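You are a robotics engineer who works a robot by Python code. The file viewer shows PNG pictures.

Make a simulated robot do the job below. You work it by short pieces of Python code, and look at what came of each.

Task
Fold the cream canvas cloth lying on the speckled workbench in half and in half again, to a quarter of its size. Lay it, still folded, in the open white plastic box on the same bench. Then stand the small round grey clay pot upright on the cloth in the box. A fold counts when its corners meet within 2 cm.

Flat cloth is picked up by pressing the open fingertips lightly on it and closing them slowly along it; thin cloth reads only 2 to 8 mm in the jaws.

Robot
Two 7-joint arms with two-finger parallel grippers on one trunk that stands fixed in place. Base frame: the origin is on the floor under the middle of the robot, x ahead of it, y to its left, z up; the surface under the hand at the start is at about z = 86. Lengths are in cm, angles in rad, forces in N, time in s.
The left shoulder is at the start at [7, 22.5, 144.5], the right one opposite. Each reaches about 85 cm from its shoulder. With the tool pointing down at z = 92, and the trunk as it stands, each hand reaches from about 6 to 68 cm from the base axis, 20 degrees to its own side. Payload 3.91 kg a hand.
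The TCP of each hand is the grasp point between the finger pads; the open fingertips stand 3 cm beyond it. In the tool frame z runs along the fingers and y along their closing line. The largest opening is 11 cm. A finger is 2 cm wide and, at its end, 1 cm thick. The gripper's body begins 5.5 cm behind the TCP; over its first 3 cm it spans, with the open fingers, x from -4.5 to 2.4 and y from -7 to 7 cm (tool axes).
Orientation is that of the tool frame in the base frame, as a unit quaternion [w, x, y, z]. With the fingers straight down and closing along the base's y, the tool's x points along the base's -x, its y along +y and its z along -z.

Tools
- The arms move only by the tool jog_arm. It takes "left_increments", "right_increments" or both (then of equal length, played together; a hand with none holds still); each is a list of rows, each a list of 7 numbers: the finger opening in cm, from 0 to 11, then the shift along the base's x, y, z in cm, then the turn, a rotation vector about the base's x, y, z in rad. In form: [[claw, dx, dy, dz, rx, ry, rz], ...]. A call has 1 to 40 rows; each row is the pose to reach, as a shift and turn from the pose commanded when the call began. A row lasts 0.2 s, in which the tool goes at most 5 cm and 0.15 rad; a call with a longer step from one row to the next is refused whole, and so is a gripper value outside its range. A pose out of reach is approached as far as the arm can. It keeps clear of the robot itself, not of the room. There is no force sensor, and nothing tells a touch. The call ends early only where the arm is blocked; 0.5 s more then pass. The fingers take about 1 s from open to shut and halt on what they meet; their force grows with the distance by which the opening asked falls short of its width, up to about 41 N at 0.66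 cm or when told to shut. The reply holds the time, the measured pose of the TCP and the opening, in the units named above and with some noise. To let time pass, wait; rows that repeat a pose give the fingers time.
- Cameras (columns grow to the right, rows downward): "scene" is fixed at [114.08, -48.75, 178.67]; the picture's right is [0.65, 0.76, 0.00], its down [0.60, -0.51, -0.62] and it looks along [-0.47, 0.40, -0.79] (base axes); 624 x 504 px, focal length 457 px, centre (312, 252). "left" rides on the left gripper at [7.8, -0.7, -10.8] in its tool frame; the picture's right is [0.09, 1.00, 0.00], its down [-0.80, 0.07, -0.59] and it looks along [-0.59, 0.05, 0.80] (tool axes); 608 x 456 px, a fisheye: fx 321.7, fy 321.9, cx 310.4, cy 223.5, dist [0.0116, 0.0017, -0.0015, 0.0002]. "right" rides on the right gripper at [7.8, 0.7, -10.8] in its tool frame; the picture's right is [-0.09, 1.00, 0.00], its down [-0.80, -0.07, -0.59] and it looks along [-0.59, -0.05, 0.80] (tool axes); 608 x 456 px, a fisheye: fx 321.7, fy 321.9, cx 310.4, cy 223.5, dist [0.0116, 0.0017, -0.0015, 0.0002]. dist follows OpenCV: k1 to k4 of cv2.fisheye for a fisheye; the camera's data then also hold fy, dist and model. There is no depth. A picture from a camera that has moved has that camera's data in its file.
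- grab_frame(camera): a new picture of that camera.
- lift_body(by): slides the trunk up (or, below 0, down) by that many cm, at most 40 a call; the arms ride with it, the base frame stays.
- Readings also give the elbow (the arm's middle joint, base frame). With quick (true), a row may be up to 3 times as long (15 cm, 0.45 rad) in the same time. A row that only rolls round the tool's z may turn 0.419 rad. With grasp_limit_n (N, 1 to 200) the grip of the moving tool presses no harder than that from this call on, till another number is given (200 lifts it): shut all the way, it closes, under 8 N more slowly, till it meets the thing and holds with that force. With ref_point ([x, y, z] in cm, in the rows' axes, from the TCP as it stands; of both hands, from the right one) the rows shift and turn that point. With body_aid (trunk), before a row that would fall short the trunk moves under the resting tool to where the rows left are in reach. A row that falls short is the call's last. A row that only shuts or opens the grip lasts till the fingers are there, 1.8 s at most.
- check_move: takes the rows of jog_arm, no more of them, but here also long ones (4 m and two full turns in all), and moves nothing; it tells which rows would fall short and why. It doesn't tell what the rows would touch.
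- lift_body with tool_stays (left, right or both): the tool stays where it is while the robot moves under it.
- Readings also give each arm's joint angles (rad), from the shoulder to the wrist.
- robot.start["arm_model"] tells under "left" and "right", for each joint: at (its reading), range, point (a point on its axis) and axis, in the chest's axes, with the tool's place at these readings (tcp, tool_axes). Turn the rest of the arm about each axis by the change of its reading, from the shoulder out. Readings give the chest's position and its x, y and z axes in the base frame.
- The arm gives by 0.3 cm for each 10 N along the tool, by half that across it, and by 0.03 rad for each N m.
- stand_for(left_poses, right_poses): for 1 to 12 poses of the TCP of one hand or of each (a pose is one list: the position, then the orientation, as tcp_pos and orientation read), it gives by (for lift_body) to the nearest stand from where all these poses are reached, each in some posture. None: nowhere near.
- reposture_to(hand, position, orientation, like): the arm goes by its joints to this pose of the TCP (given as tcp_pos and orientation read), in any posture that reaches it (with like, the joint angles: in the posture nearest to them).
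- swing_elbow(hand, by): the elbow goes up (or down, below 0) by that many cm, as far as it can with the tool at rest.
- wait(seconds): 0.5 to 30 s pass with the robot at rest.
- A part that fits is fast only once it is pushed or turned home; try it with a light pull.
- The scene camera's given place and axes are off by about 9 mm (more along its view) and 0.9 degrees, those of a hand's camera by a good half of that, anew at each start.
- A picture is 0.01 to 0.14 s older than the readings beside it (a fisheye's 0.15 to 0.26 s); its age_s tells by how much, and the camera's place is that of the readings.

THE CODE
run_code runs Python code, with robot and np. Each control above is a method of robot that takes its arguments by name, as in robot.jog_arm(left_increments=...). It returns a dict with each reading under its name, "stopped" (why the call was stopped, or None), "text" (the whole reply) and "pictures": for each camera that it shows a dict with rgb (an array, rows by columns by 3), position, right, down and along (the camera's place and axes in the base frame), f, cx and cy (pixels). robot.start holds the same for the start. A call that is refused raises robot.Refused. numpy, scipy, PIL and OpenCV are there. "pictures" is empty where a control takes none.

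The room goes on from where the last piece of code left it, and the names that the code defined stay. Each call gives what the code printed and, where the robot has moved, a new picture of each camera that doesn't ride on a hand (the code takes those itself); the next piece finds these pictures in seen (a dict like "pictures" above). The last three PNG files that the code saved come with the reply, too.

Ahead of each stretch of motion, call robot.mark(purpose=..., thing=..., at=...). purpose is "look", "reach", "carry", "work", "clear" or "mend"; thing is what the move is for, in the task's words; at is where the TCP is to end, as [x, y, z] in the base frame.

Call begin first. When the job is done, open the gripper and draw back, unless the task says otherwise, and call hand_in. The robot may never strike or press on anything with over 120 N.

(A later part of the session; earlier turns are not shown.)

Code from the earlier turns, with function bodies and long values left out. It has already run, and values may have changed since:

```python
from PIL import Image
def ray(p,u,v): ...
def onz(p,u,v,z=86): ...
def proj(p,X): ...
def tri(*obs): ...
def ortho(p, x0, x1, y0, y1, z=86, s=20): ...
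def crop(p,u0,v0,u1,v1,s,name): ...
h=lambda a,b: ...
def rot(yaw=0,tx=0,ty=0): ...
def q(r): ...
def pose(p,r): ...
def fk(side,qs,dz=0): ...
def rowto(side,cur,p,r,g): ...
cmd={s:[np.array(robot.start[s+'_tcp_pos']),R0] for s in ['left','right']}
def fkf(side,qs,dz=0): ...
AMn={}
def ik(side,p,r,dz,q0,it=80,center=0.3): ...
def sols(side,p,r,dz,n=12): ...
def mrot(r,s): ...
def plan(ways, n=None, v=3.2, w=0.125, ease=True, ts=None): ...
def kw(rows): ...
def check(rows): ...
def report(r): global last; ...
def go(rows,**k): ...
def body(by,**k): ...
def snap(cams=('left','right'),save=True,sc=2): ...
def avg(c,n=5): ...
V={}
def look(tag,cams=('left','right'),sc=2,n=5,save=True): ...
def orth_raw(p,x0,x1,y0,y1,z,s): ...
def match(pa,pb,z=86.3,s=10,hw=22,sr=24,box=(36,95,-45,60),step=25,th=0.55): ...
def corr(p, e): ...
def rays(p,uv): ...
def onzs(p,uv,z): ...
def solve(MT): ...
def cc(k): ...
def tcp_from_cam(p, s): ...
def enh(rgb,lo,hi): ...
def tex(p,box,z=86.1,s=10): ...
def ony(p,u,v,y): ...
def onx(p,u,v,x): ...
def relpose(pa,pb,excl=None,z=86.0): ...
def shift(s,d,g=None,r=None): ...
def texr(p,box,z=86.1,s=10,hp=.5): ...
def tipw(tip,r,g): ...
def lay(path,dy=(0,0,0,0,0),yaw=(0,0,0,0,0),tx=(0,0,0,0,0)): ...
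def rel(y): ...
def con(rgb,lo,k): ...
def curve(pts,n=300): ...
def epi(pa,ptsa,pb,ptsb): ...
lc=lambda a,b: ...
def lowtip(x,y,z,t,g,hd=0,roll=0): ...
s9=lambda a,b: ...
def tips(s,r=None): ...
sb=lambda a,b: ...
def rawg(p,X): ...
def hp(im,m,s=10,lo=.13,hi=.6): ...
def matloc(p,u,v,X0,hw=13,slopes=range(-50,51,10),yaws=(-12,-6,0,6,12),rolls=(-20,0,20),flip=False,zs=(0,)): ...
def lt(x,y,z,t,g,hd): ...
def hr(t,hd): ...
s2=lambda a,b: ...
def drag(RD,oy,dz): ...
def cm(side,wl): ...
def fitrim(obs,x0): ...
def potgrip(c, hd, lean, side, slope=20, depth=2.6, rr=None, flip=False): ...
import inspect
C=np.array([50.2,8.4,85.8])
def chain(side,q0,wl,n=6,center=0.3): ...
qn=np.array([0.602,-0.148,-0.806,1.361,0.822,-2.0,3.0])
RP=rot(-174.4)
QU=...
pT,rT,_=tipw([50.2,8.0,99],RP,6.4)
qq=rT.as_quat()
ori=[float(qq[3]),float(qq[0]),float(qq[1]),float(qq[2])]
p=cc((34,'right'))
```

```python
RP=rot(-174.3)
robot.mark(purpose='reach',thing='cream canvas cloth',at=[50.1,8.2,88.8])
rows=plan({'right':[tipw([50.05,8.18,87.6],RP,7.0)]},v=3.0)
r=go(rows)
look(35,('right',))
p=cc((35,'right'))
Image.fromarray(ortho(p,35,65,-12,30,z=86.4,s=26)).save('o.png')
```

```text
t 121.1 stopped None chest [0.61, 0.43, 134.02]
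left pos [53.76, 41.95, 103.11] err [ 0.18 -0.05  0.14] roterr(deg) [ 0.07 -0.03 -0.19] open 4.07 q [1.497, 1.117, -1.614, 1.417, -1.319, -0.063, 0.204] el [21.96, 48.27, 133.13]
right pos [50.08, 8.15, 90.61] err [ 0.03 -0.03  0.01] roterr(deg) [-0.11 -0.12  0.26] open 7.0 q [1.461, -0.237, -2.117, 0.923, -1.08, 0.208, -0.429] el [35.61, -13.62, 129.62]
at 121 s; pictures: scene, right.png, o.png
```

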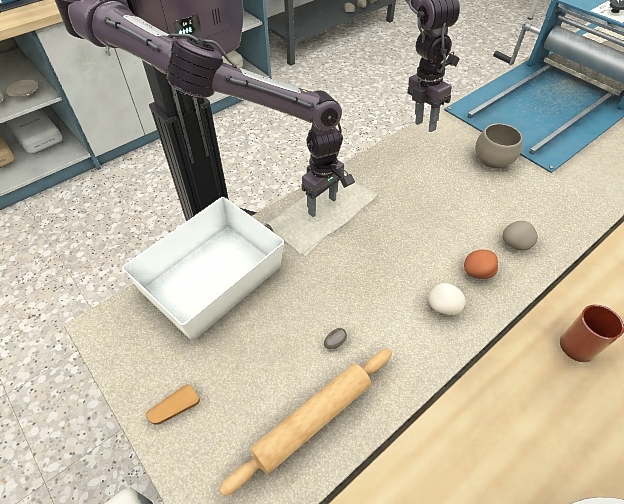

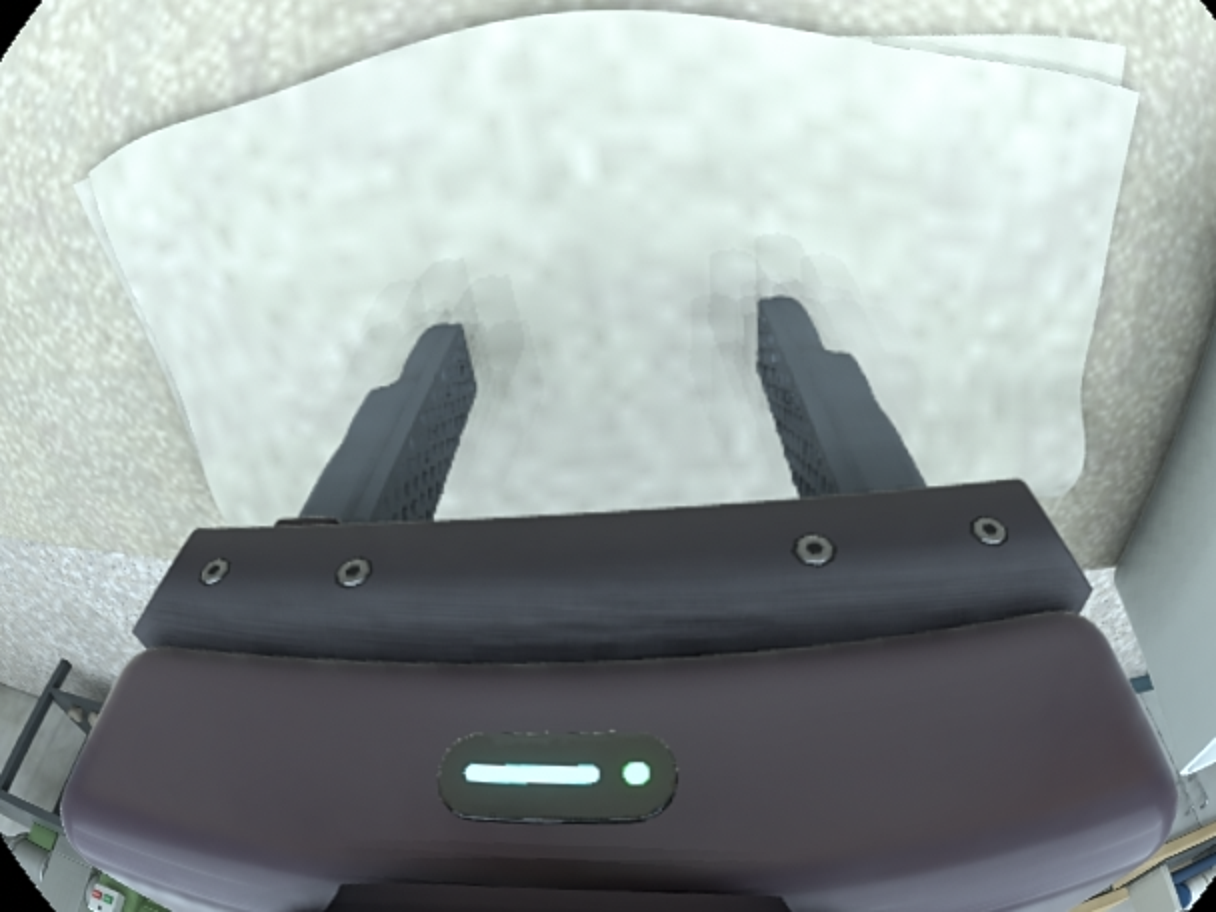

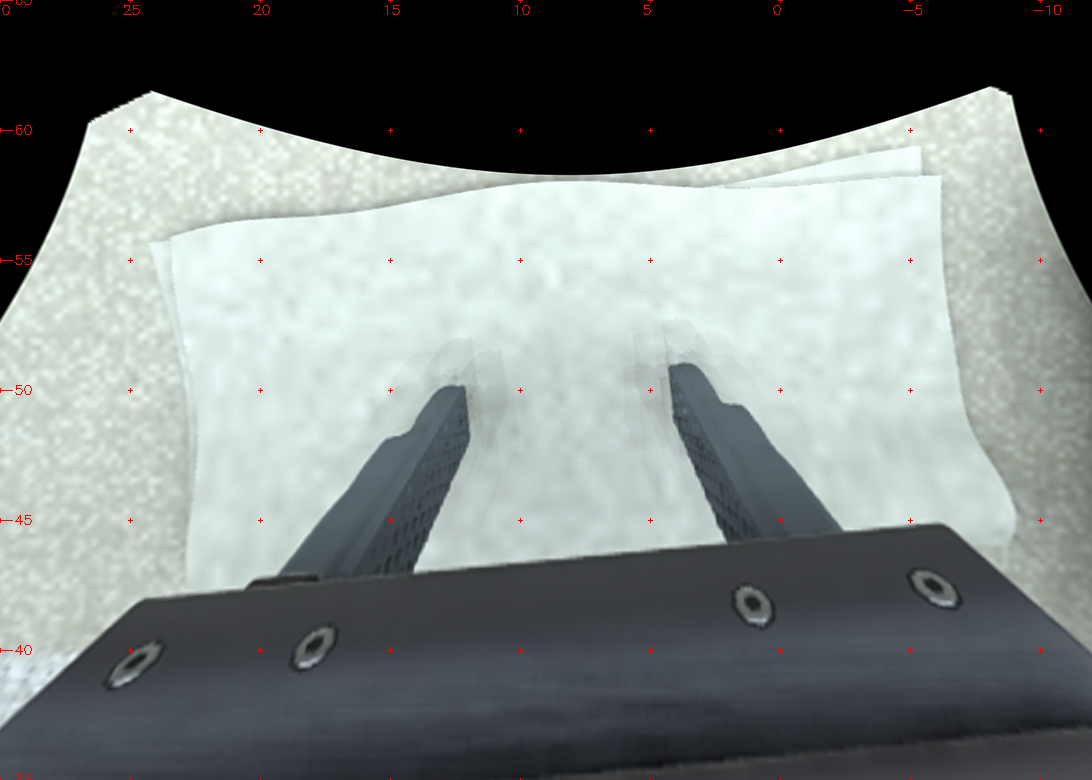

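```python
robot.mark(purpose='work',thing='cream canvas cloth',at=[50.05,8.3,88.85])
P0=np.array([50.05,8.3,85.85])
rr=[]
for z in (86.8,86.25,85.95,85.85): rr.append(rowto('right',cmd['right'],*tipw([P0[0],P0[1],z],RP,7.0)))
for g in np.arange(6.55,3.9,-0.5): rr.append(rowto('right',cmd['right'],*tipw(P0,RP,g)))
r=go({'right':np.array(rr,float)})
look(36,('right',))
p=cc((36,'right'))
Image.fromarray(ortho(p,35,65,-12,30,z=86.4,s=26)).save('o.png')
```

```text
t 124.8 stopped None chest [0.43, 0.36, 134.38]
left pos [53.58, 41.92, 103.02] err [-0.   -0.08  0.05] roterr(deg) [ 0.15 -0.12 -0.19] open 4.07 q [1.492, 1.112, -1.618, 1.41, -1.312, -0.063, 0.202] el [21.96, 48.26, 133.1]
right pos [50.05, 8.38, 89.17] err [0.   0.08 0.32] roterr(deg) [ 0.02 -0.34 -0.08] open 4.0 q [1.391, -0.253, -2.087, 0.84, -1.093, 0.164, -0.489] el [35.07, -13.51, 128.07]
at 125 s; pictures: scene, right.png, o.png
```

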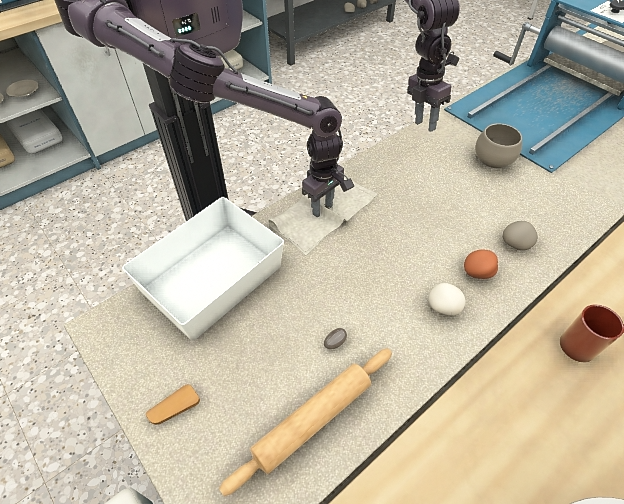

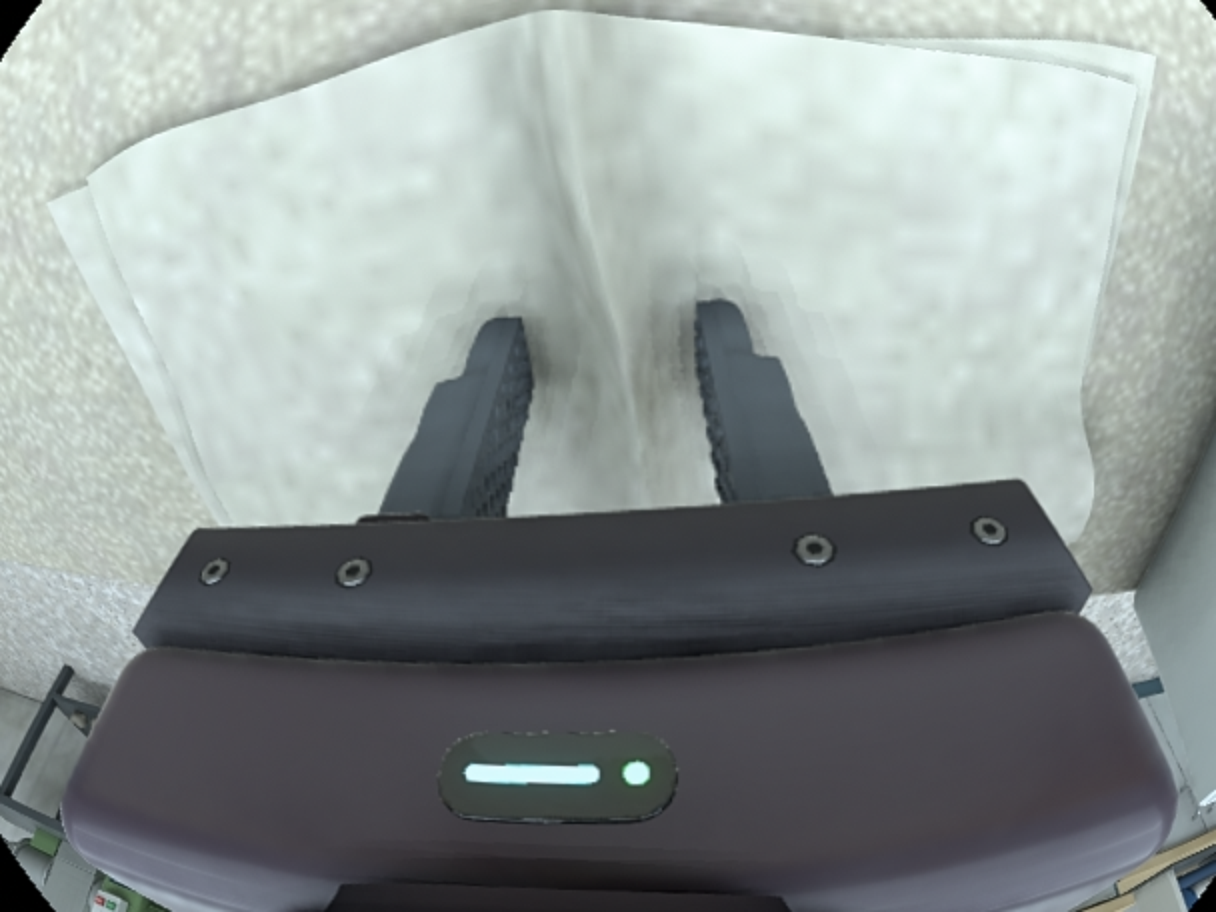

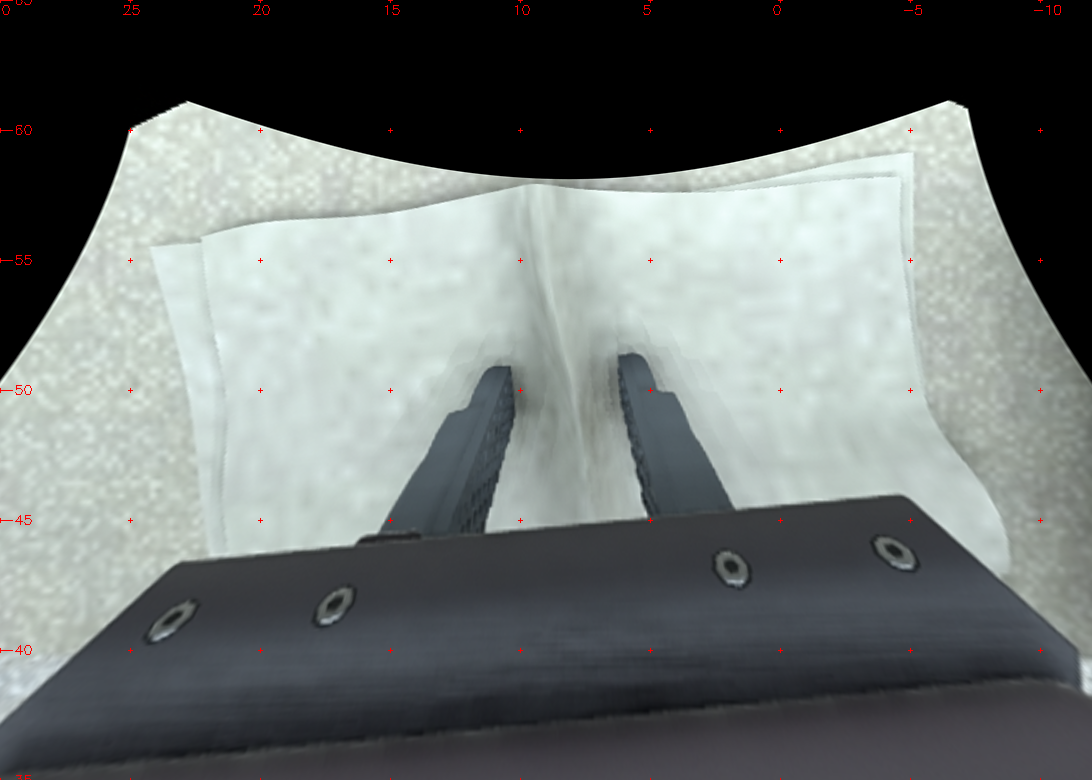

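```python
V[36,'scene']=avg('scene',12)
def zoom(rgb,u0,u1,v0,v1,s,lo=None,k=None):
    a=rgb[v0:v1,u0:u1]
    if lo is not None: a=np.clip((a.astype(float)-lo)*k,0,255).astype(np.uint8)
    return Image.fromarray(np.ascontiguousarray(a)).resize(((u1-u0)*s,(v1-v0)*s),Image.BICUBIC)
zoom(V[36,'scene']['rgb'],255,395,160,265,8,90,1.7).save('z.png')
zoom(V[33,'scene']['rgb'],255,395,160,265,8,90,1.7).save('z0.png')
```

```text
at 125 s; pictures: z.png, z0.png
```

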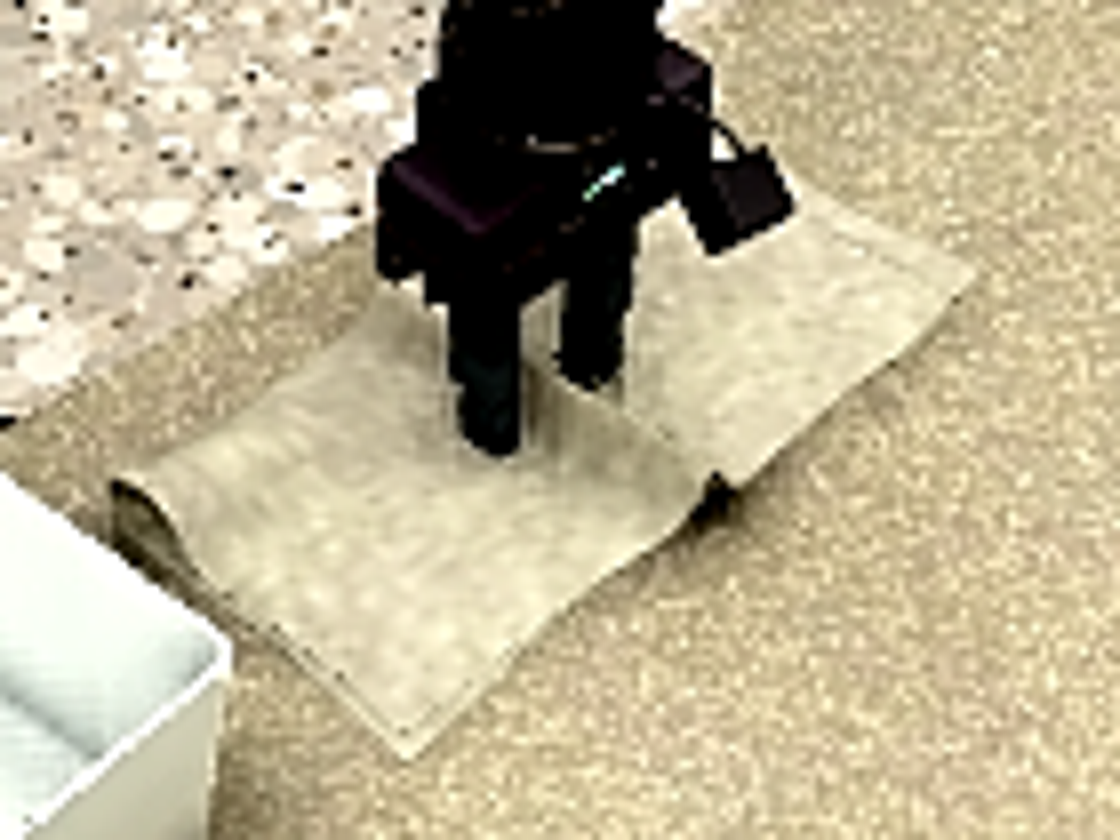

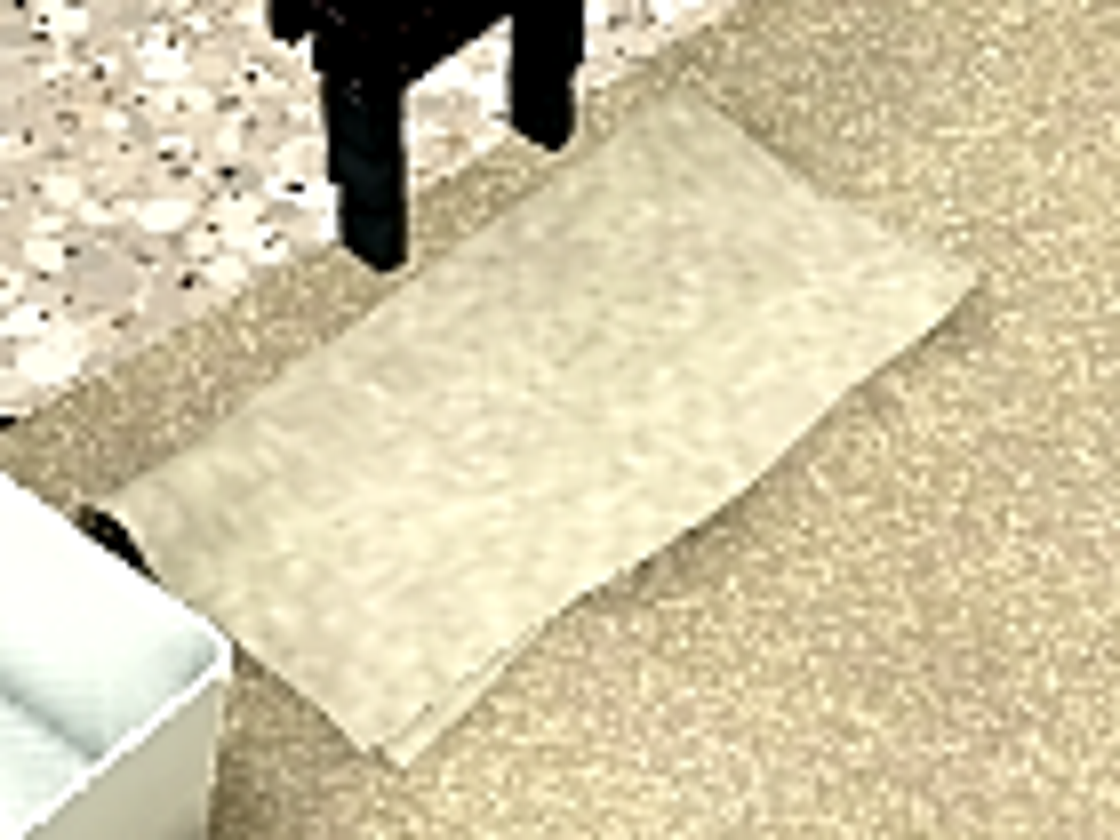

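```python
P1=np.array([50.05,8.3,86.0])
rr=[rowto('right',cmd['right'],*tipw(P1,RP,4.05))]
for g in (3.7,3.35,3.0,2.7): rr.append(rowto('right',cmd['right'],*tipw(P1,RP,g)))
r=go({'right':np.array(rr,float)})
look(37,('right',))
p=cc((37,'right'))
Image.fromarray(ortho(p,35,65,-12,30,z=86.4,s=26)).save('o.png')
V[37,'scene']=avg('scene',12)
zoom(V[37,'scene']['rgb'],255,395,160,265,8,60,1.4).save('z.png')
```

```text
t 126.4 stopped None chest [0.6, 0.22, 134.42]
left pos [53.62, 41.94, 103.01] err [ 0.04 -0.06  0.04] roterr(deg) [-0.02 -0.11 -0.2 ] open 4.07 q [1.492, 1.114, -1.616, 1.412, -1.312, -0.063, 0.202] el [21.96, 48.26, 133.1]
right pos [50.07, 8.37, 89.18] err [0.02 0.07 0.18] roterr(deg) [ 0.01 -0.11 -0.08] open 2.69 q [1.391, -0.253, -2.087, 0.84, -1.096, 0.166, -0.489] el [35.25, -13.39, 128.35]
at 126 s; pictures: scene, right.png, o.png, z.png
```

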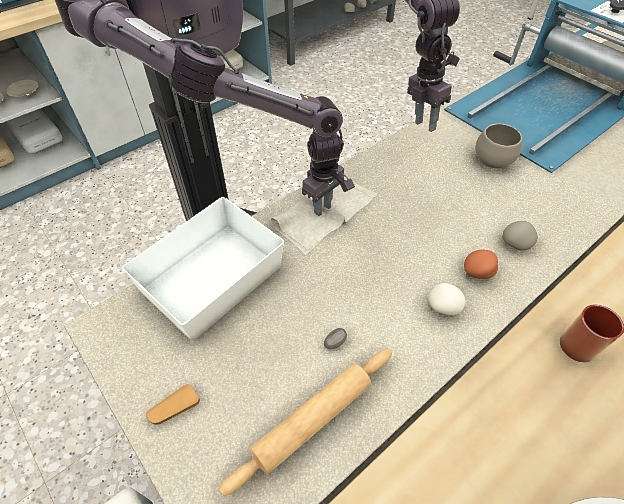

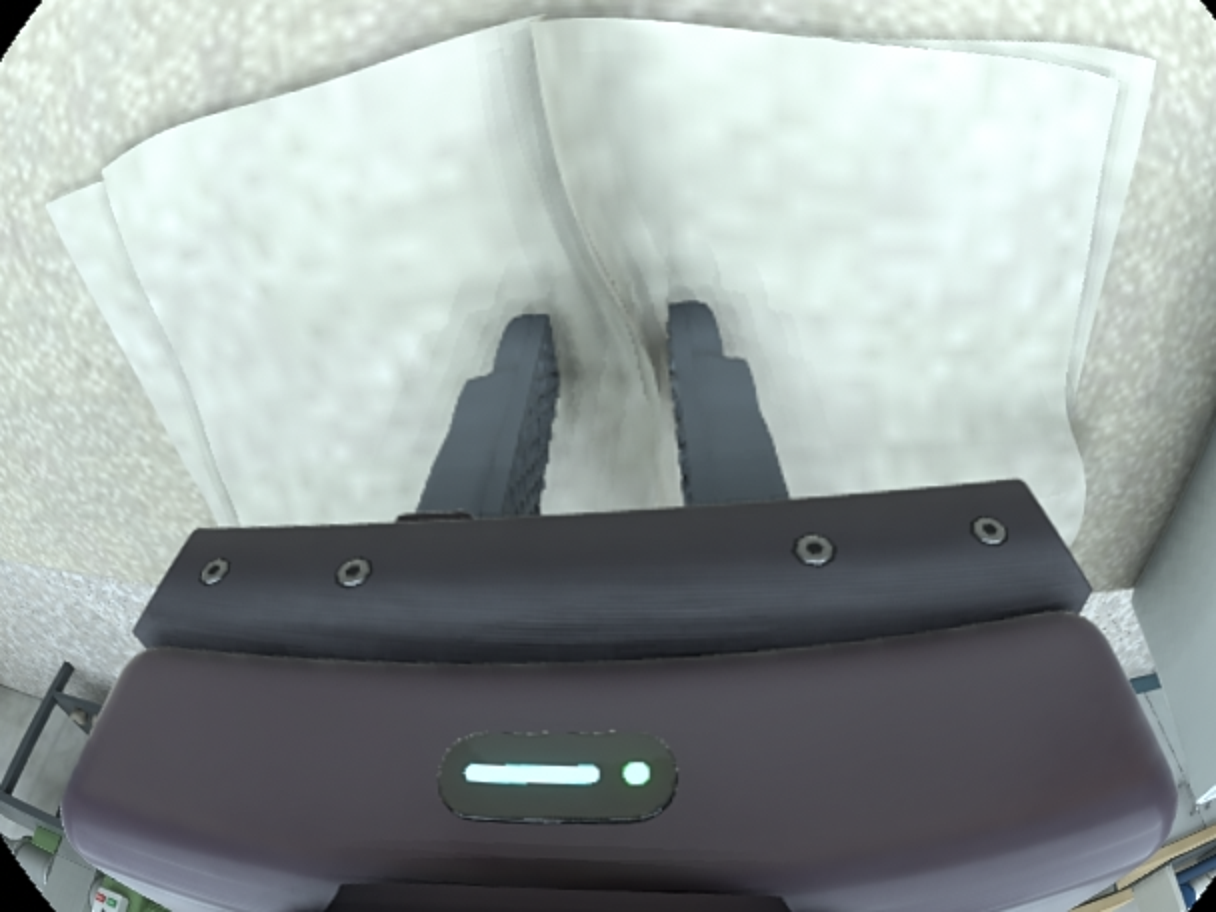

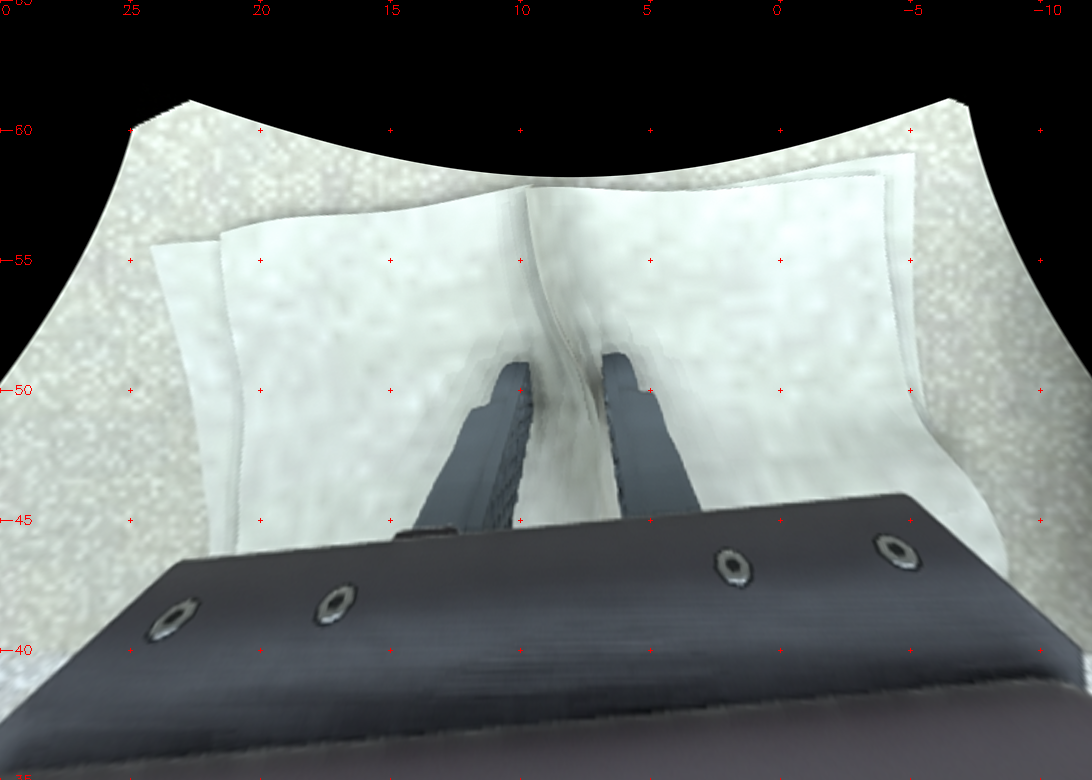

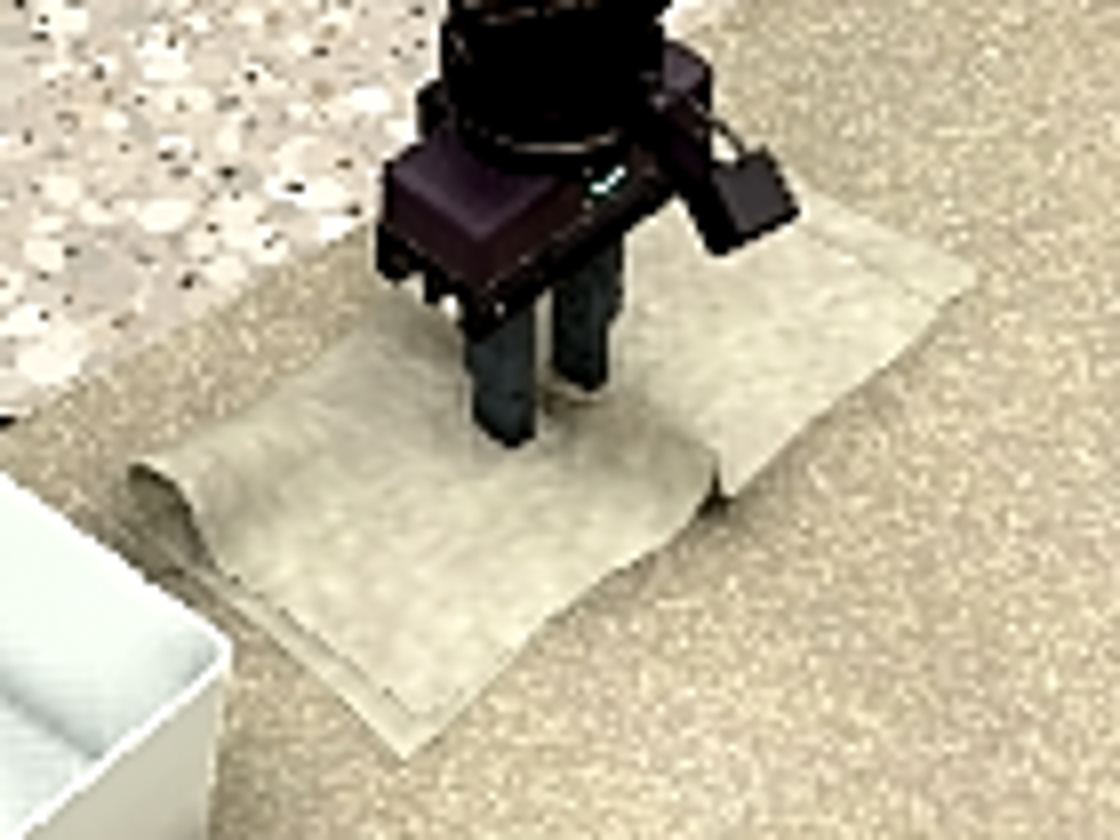

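```python
p=cc((35,'right')); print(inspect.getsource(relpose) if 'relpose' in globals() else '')
# finger outline in the tool frame (front face, tool x=+1)
Rm=cmd['right'][1]; T=np.array([50.08,8.15,90.61])
for uv in [(463,325),(435,325),(418,343),(403,380),(372,391),(345,445),(302,519),(382,518)]:
    o,d=ray(p,*h(*uv)); ol=Rm.inv().apply(o-T); dl=Rm.inv().apply(d)
    print(uv,ol+dl*(1-ol[0])/dl[0])
RL=hr(75,5.7); print(RL.as_matrix())
def lowf(pt,r,g):   # pose from the lower finger's inner tip edge
    y=r.apply([0,1,0]); y=y if y[2]>0 else -y
    return (np.array(pt,float)+y*g/2-3*r.apply([0,0,1]),r,g)
wl=[tipw([44,33,101],hr(35,0),4),tipw([37.5,18,96],hr(68,5),4),lowf([37.5,6.9,87.6],RL,4)]
print(cm('left',wl+[lowf([46.5,7.8,87.15],RL,4),lowf([46.5,7.8,93],hr(88,5.7),0)]))
x0=np.array([1.492,1.114,-1.616,1.412,-1.312,-0.063,0.202])
chain('left',x0,wl+[lowf([46.5,7.8,87.15],RL,4),lowf([46.5,7.8,93],hr(88,5.7),0)])
print(AMn['left']['rg'].T)
```

```text
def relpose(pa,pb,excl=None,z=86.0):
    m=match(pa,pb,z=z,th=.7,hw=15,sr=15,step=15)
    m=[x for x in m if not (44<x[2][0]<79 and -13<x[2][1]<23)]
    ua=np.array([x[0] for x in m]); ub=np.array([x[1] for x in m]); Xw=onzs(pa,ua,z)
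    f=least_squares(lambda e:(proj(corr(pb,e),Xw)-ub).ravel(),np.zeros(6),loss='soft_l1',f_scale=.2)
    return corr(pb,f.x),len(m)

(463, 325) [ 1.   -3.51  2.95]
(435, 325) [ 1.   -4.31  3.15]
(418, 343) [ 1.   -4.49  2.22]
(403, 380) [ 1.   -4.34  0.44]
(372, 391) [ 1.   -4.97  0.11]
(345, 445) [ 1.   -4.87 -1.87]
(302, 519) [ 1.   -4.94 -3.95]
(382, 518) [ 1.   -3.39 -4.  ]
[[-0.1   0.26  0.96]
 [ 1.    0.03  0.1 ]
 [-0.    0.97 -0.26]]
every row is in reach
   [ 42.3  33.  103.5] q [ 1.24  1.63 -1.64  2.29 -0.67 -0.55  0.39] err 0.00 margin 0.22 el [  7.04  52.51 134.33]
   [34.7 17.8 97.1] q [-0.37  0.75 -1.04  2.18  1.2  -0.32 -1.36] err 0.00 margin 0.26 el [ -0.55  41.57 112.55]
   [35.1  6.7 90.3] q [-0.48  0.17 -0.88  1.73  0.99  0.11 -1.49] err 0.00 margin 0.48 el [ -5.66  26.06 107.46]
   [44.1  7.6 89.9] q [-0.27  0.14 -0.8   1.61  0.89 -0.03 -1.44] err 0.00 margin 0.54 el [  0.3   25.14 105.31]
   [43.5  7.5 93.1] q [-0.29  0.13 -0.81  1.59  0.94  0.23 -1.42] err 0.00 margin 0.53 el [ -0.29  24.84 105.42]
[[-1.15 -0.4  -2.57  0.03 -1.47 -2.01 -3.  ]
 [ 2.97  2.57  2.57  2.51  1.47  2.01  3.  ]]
at 126 s; pictures: scene
```

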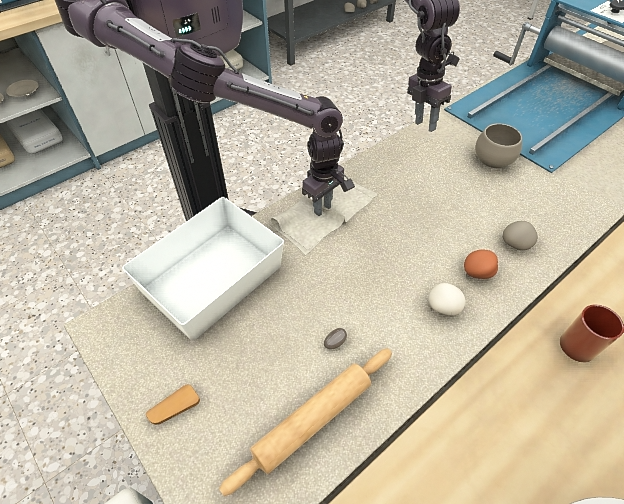

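```python
wl=[tipw([45,34,101],hr(33,0),4),tipw([38.5,19,95.5],hr(66,5),4),lowf([38.3,9,89],hr(74,5.7),4),lowf([40,7.1,87.7],RL,4)]
rows=plan({'left':wl},v=3.4,w=0.12)
t=check(rows)
if 'every row' in t:
    robot.mark(purpose='mend',thing='cream canvas cloth',at=[float(v) for v in wl[-1][0]])
    r=go(rows)
    look(38,('left','right'))
```

```text
16 rows: every row is in reach
t 130.5 stopped None chest [0.4, 0.12, 133.98]
left pos [37.5, 6.87, 90.93] err [-0.13  0.01  0.52] roterr(deg) [-0.01 -0.15  0.32] open 4.07 q [-0.22, 0.302, -1.145, 1.703, 1.241, -0.112, -1.374] el [1.29, 29.49, 105.29]
right pos [50.05, 8.35, 89.18] err [0.   0.05 0.18] roterr(deg) [ 0.01 -0.23 -0.08] open 2.68 q [1.395, -0.258, -2.086, 0.834, -1.1, 0.171, -0.49] el [35.03, -12.98, 128.29]
at 130 s; pictures: scene, left.png, right.png
```

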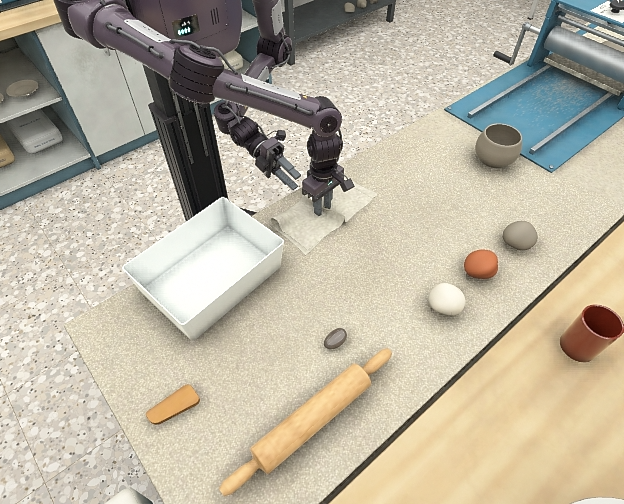

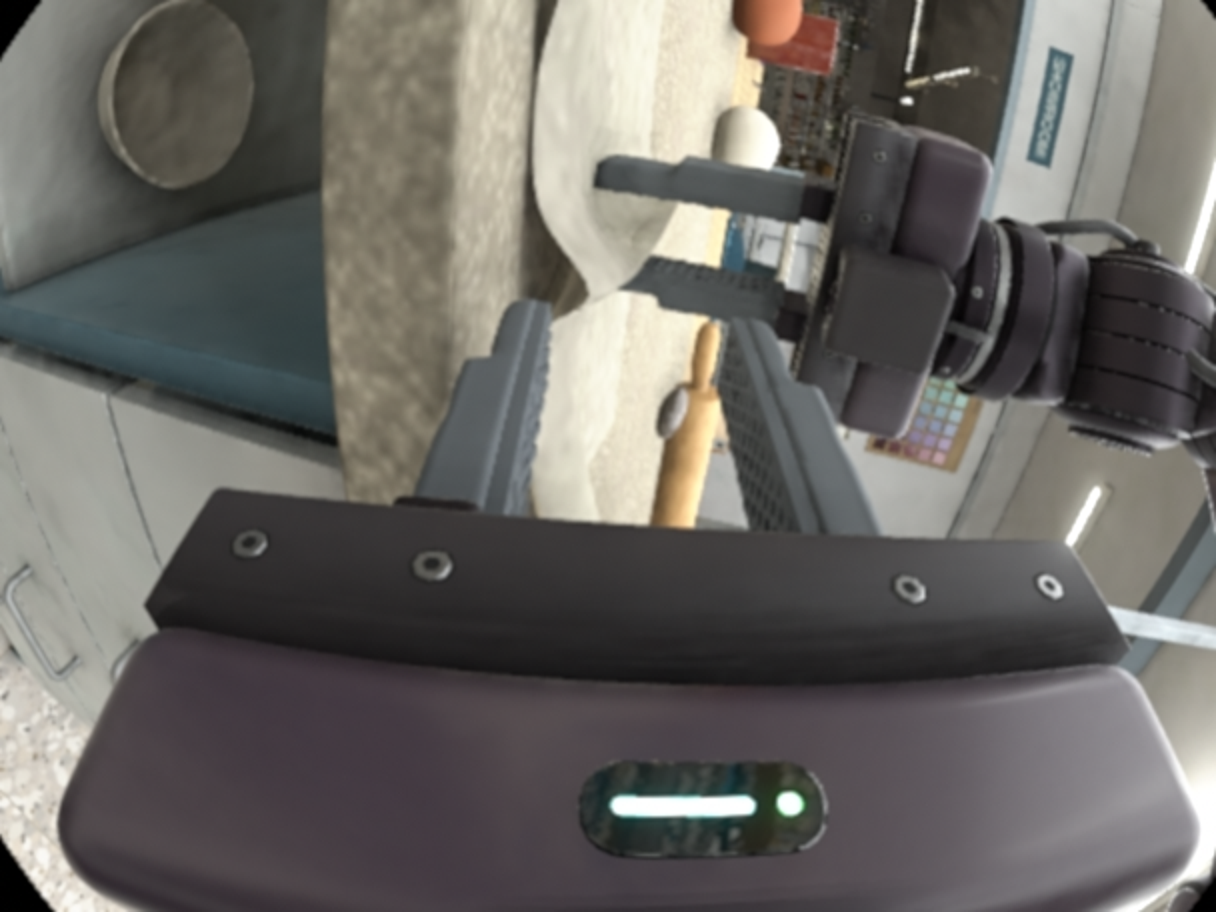

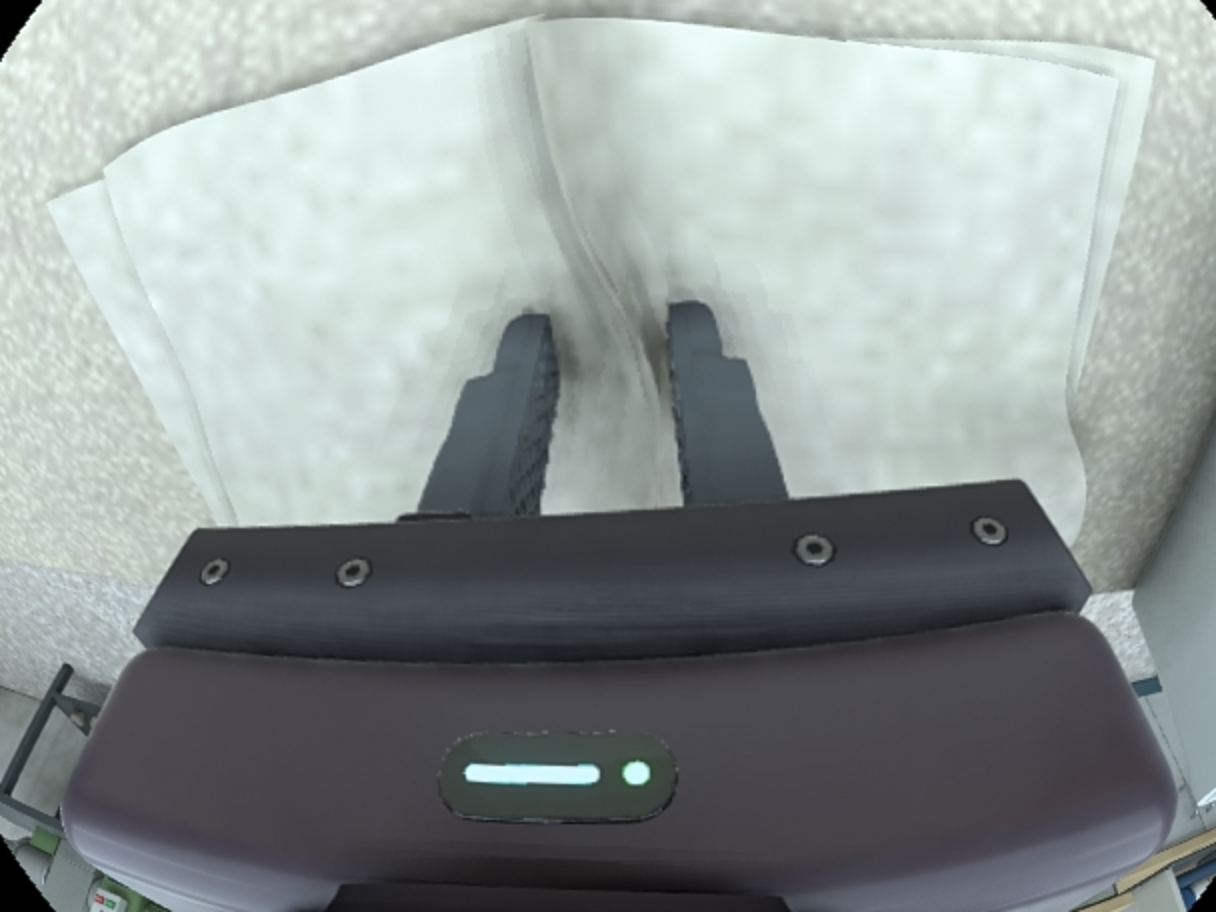

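```python
pl=cc((38,'left'))
def upr(p,name='l.png',box=(200,400,0,280),s=4,lo=None,k=None):
    im=zoom(p['rgb'],*box,s,lo,k).rotate(90,expand=True); im.save(name)
upr(pl,box=(215,375,0,280),s=4)
for nm,uv in [('apex',(590,297)),('Lfoot',(537,205)),('mid',(562,252)),('R',(553,318)),('far R',(535,490)),('L end',(535,110))]:
    for x in (43,44,45): print(nm,x,onx(pl,*h(*uv),x))
print('bench edge',onz(pl,*h(455,200),86.0),onz(pl,*h(452,100),86.0))
print('tip lower',tips('left'))
print('R fingertip',onx(pl,*h(597,172),49.0))
Image.fromarray(ortho(cc((37,'scene')),35,70,-15,32,z=87,s=20)).save('o.png')
```

```text
apex 43 [43.    7.3  88.22]
apex 44 [44.    6.97 87.95]
apex 45 [45.    6.64 87.68]
Lfoot 43 [43.    9.7  86.43]
Lfoot 44 [44.    9.51 86.06]
Lfoot 45 [45.    9.32 85.69]
mid 43 [43.    8.46 87.28]
mid 44 [44.    8.2  86.96]
mid 45 [45.    7.94 86.63]
R 43 [43.    6.47 87.18]
R 44 [44.    6.09 86.85]
R 45 [45.    5.71 86.52]
far R 43 [43.    0.33 86.96]
far R 44 [44.   -0.41 86.62]
far R 45 [45.   -1.16 86.28]
L end 43 [43.   12.33 86.13]
L end 44 [44.   12.3  85.74]
L end 45 [45.   12.27 85.35]
bench edge [38.95 10.36 86.  ] [38.57 12.58 86.  ]
tip lower [array([39.87,  7.12, 88.19]), array([40.9 ,  7.23, 92.13])]
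R fingertip [49.   10.1  86.38]
at 130 s; pictures: l.png, o.png
```

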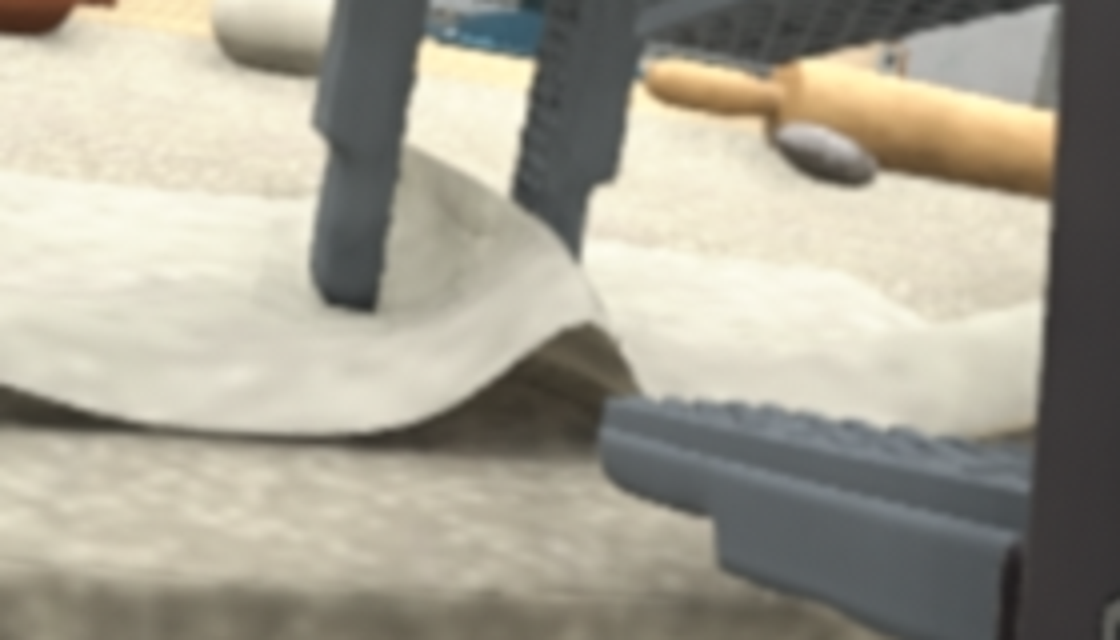

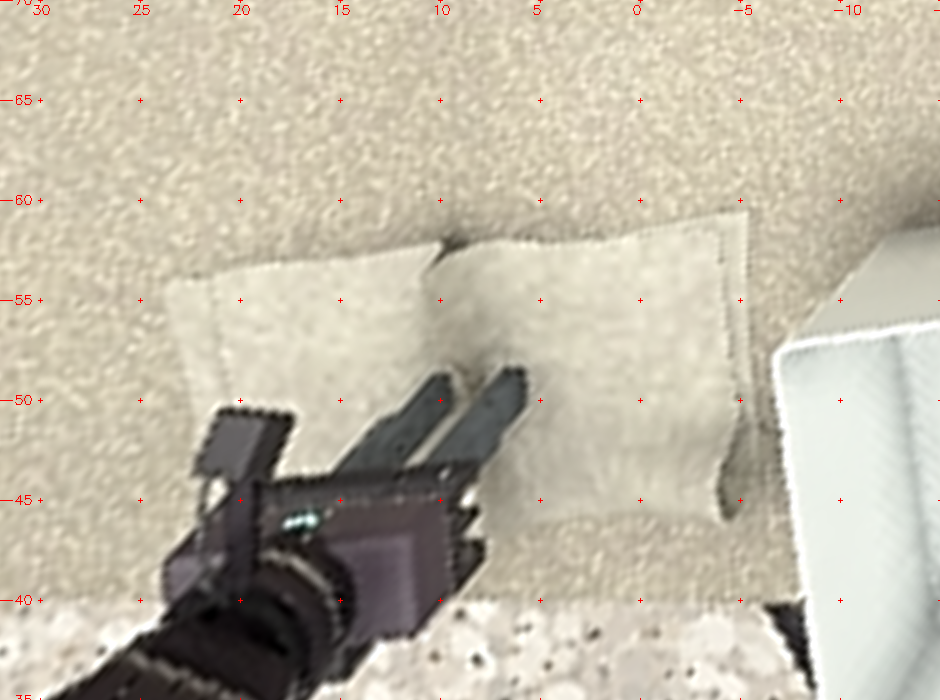

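```python
RL=hr(77,5.7)
wl=[lowf([41.3,7.25,86.85],RL,4),lowf([42.6,7.35,86.7],RL,4),lowf([44.4,7.5,86.7],RL,4)]
rows=plan({'left':wl},v=0.9)
robot.mark(purpose='reach',thing='cream canvas cloth',at=[float(v) for v in wl[-1][0]])
r=go(rows); print(tips('left'))
look(39,('left',),save=False); upr(V[39,'left'],box=(215,375,0,280),s=4)
```

```text
t 132.6 stopped None chest [0.25, 0.1, 133.96]
left pos [41.67, 7.22, 89.64] err [-0.27 -0.03  0.32] roterr(deg) [-0.07  0.04  0.25] open 4.03 q [-0.141, 0.269, -1.091, 1.59, 1.168, -0.117, -1.307] el [4.0, 28.84, 104.87]
right pos [50.05, 8.35, 89.18] err [0.   0.05 0.18] roterr(deg) [ 0.01 -0.23 -0.08] open 2.67 q [1.395, -0.258, -2.087, 0.833, -1.1, 0.171, -0.49] el [34.97, -13.23, 127.89]
[array([44.12,  7.47, 87.  ]), array([45.03,  7.57, 90.93])]
at 133 s; pictures: scene, l.png
```

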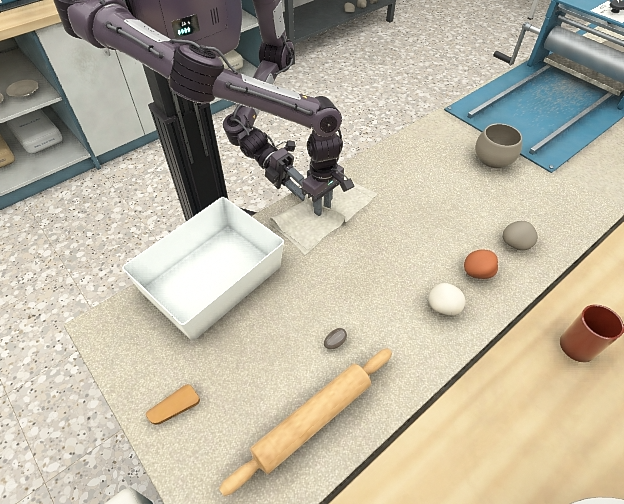

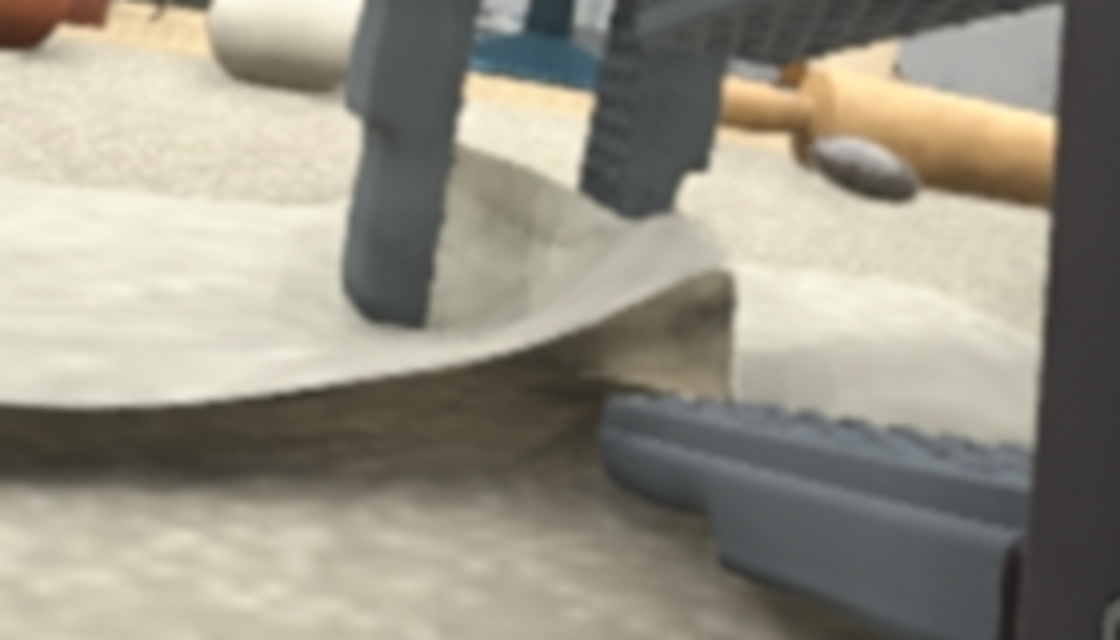

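```python
look(39,('right',))
V[39,'scene']=avg('scene',12)
zoom(V[39,'scene']['rgb'],255,395,160,265,8,40,1.25).save('z.png')
upr(V[39,'left'],box=(200,400,0,280),s=4,lo=0,k=1.15)
pl=cc((39,'left'))
def lp(u,v,box=(215,375,0,280),s=4):  # pixel of the upright zoom -> picture pixel
    return (box[1]-v/s-.5+0*box[0], box[2]+u/s-.5)
for nm,uv in [('apex',(715,270)),('flank foot',(733,398)),('inner',(590,380)),('L low',(100,407)),('tipL',(605,400))]:
    for x in (43.2,44.2,45.2): print(nm,x,onx(pl,*lp(*uv),x))
```

```text
apex 43.2 [43.2   7.62 88.87]
apex 44.2 [44.2   7.19 88.69]
apex 45.2 [45.2   6.76 88.51]
flank foot 43.2 [43.2   7.11 87.42]
flank foot 44.2 [44.2   6.64 87.12]
flank foot 45.2 [45.2   6.17 86.83]
inner 43.2 [43.2   8.84 87.5 ]
inner 44.2 [44.2   8.51 87.21]
inner 45.2 [45.2   8.17 86.92]
L low 43.2 [43.2  14.03 86.75]
L low 44.2 [44.2 14.1 86.4]
L low 45.2 [45.2  14.17 86.05]
tipL 43.2 [43.2   8.63 87.29]
tipL 44.2 [44.2   8.28 86.98]
tipL 45.2 [45.2   7.93 86.68]
at 133 s; pictures: right.png, z.png, l.png
```

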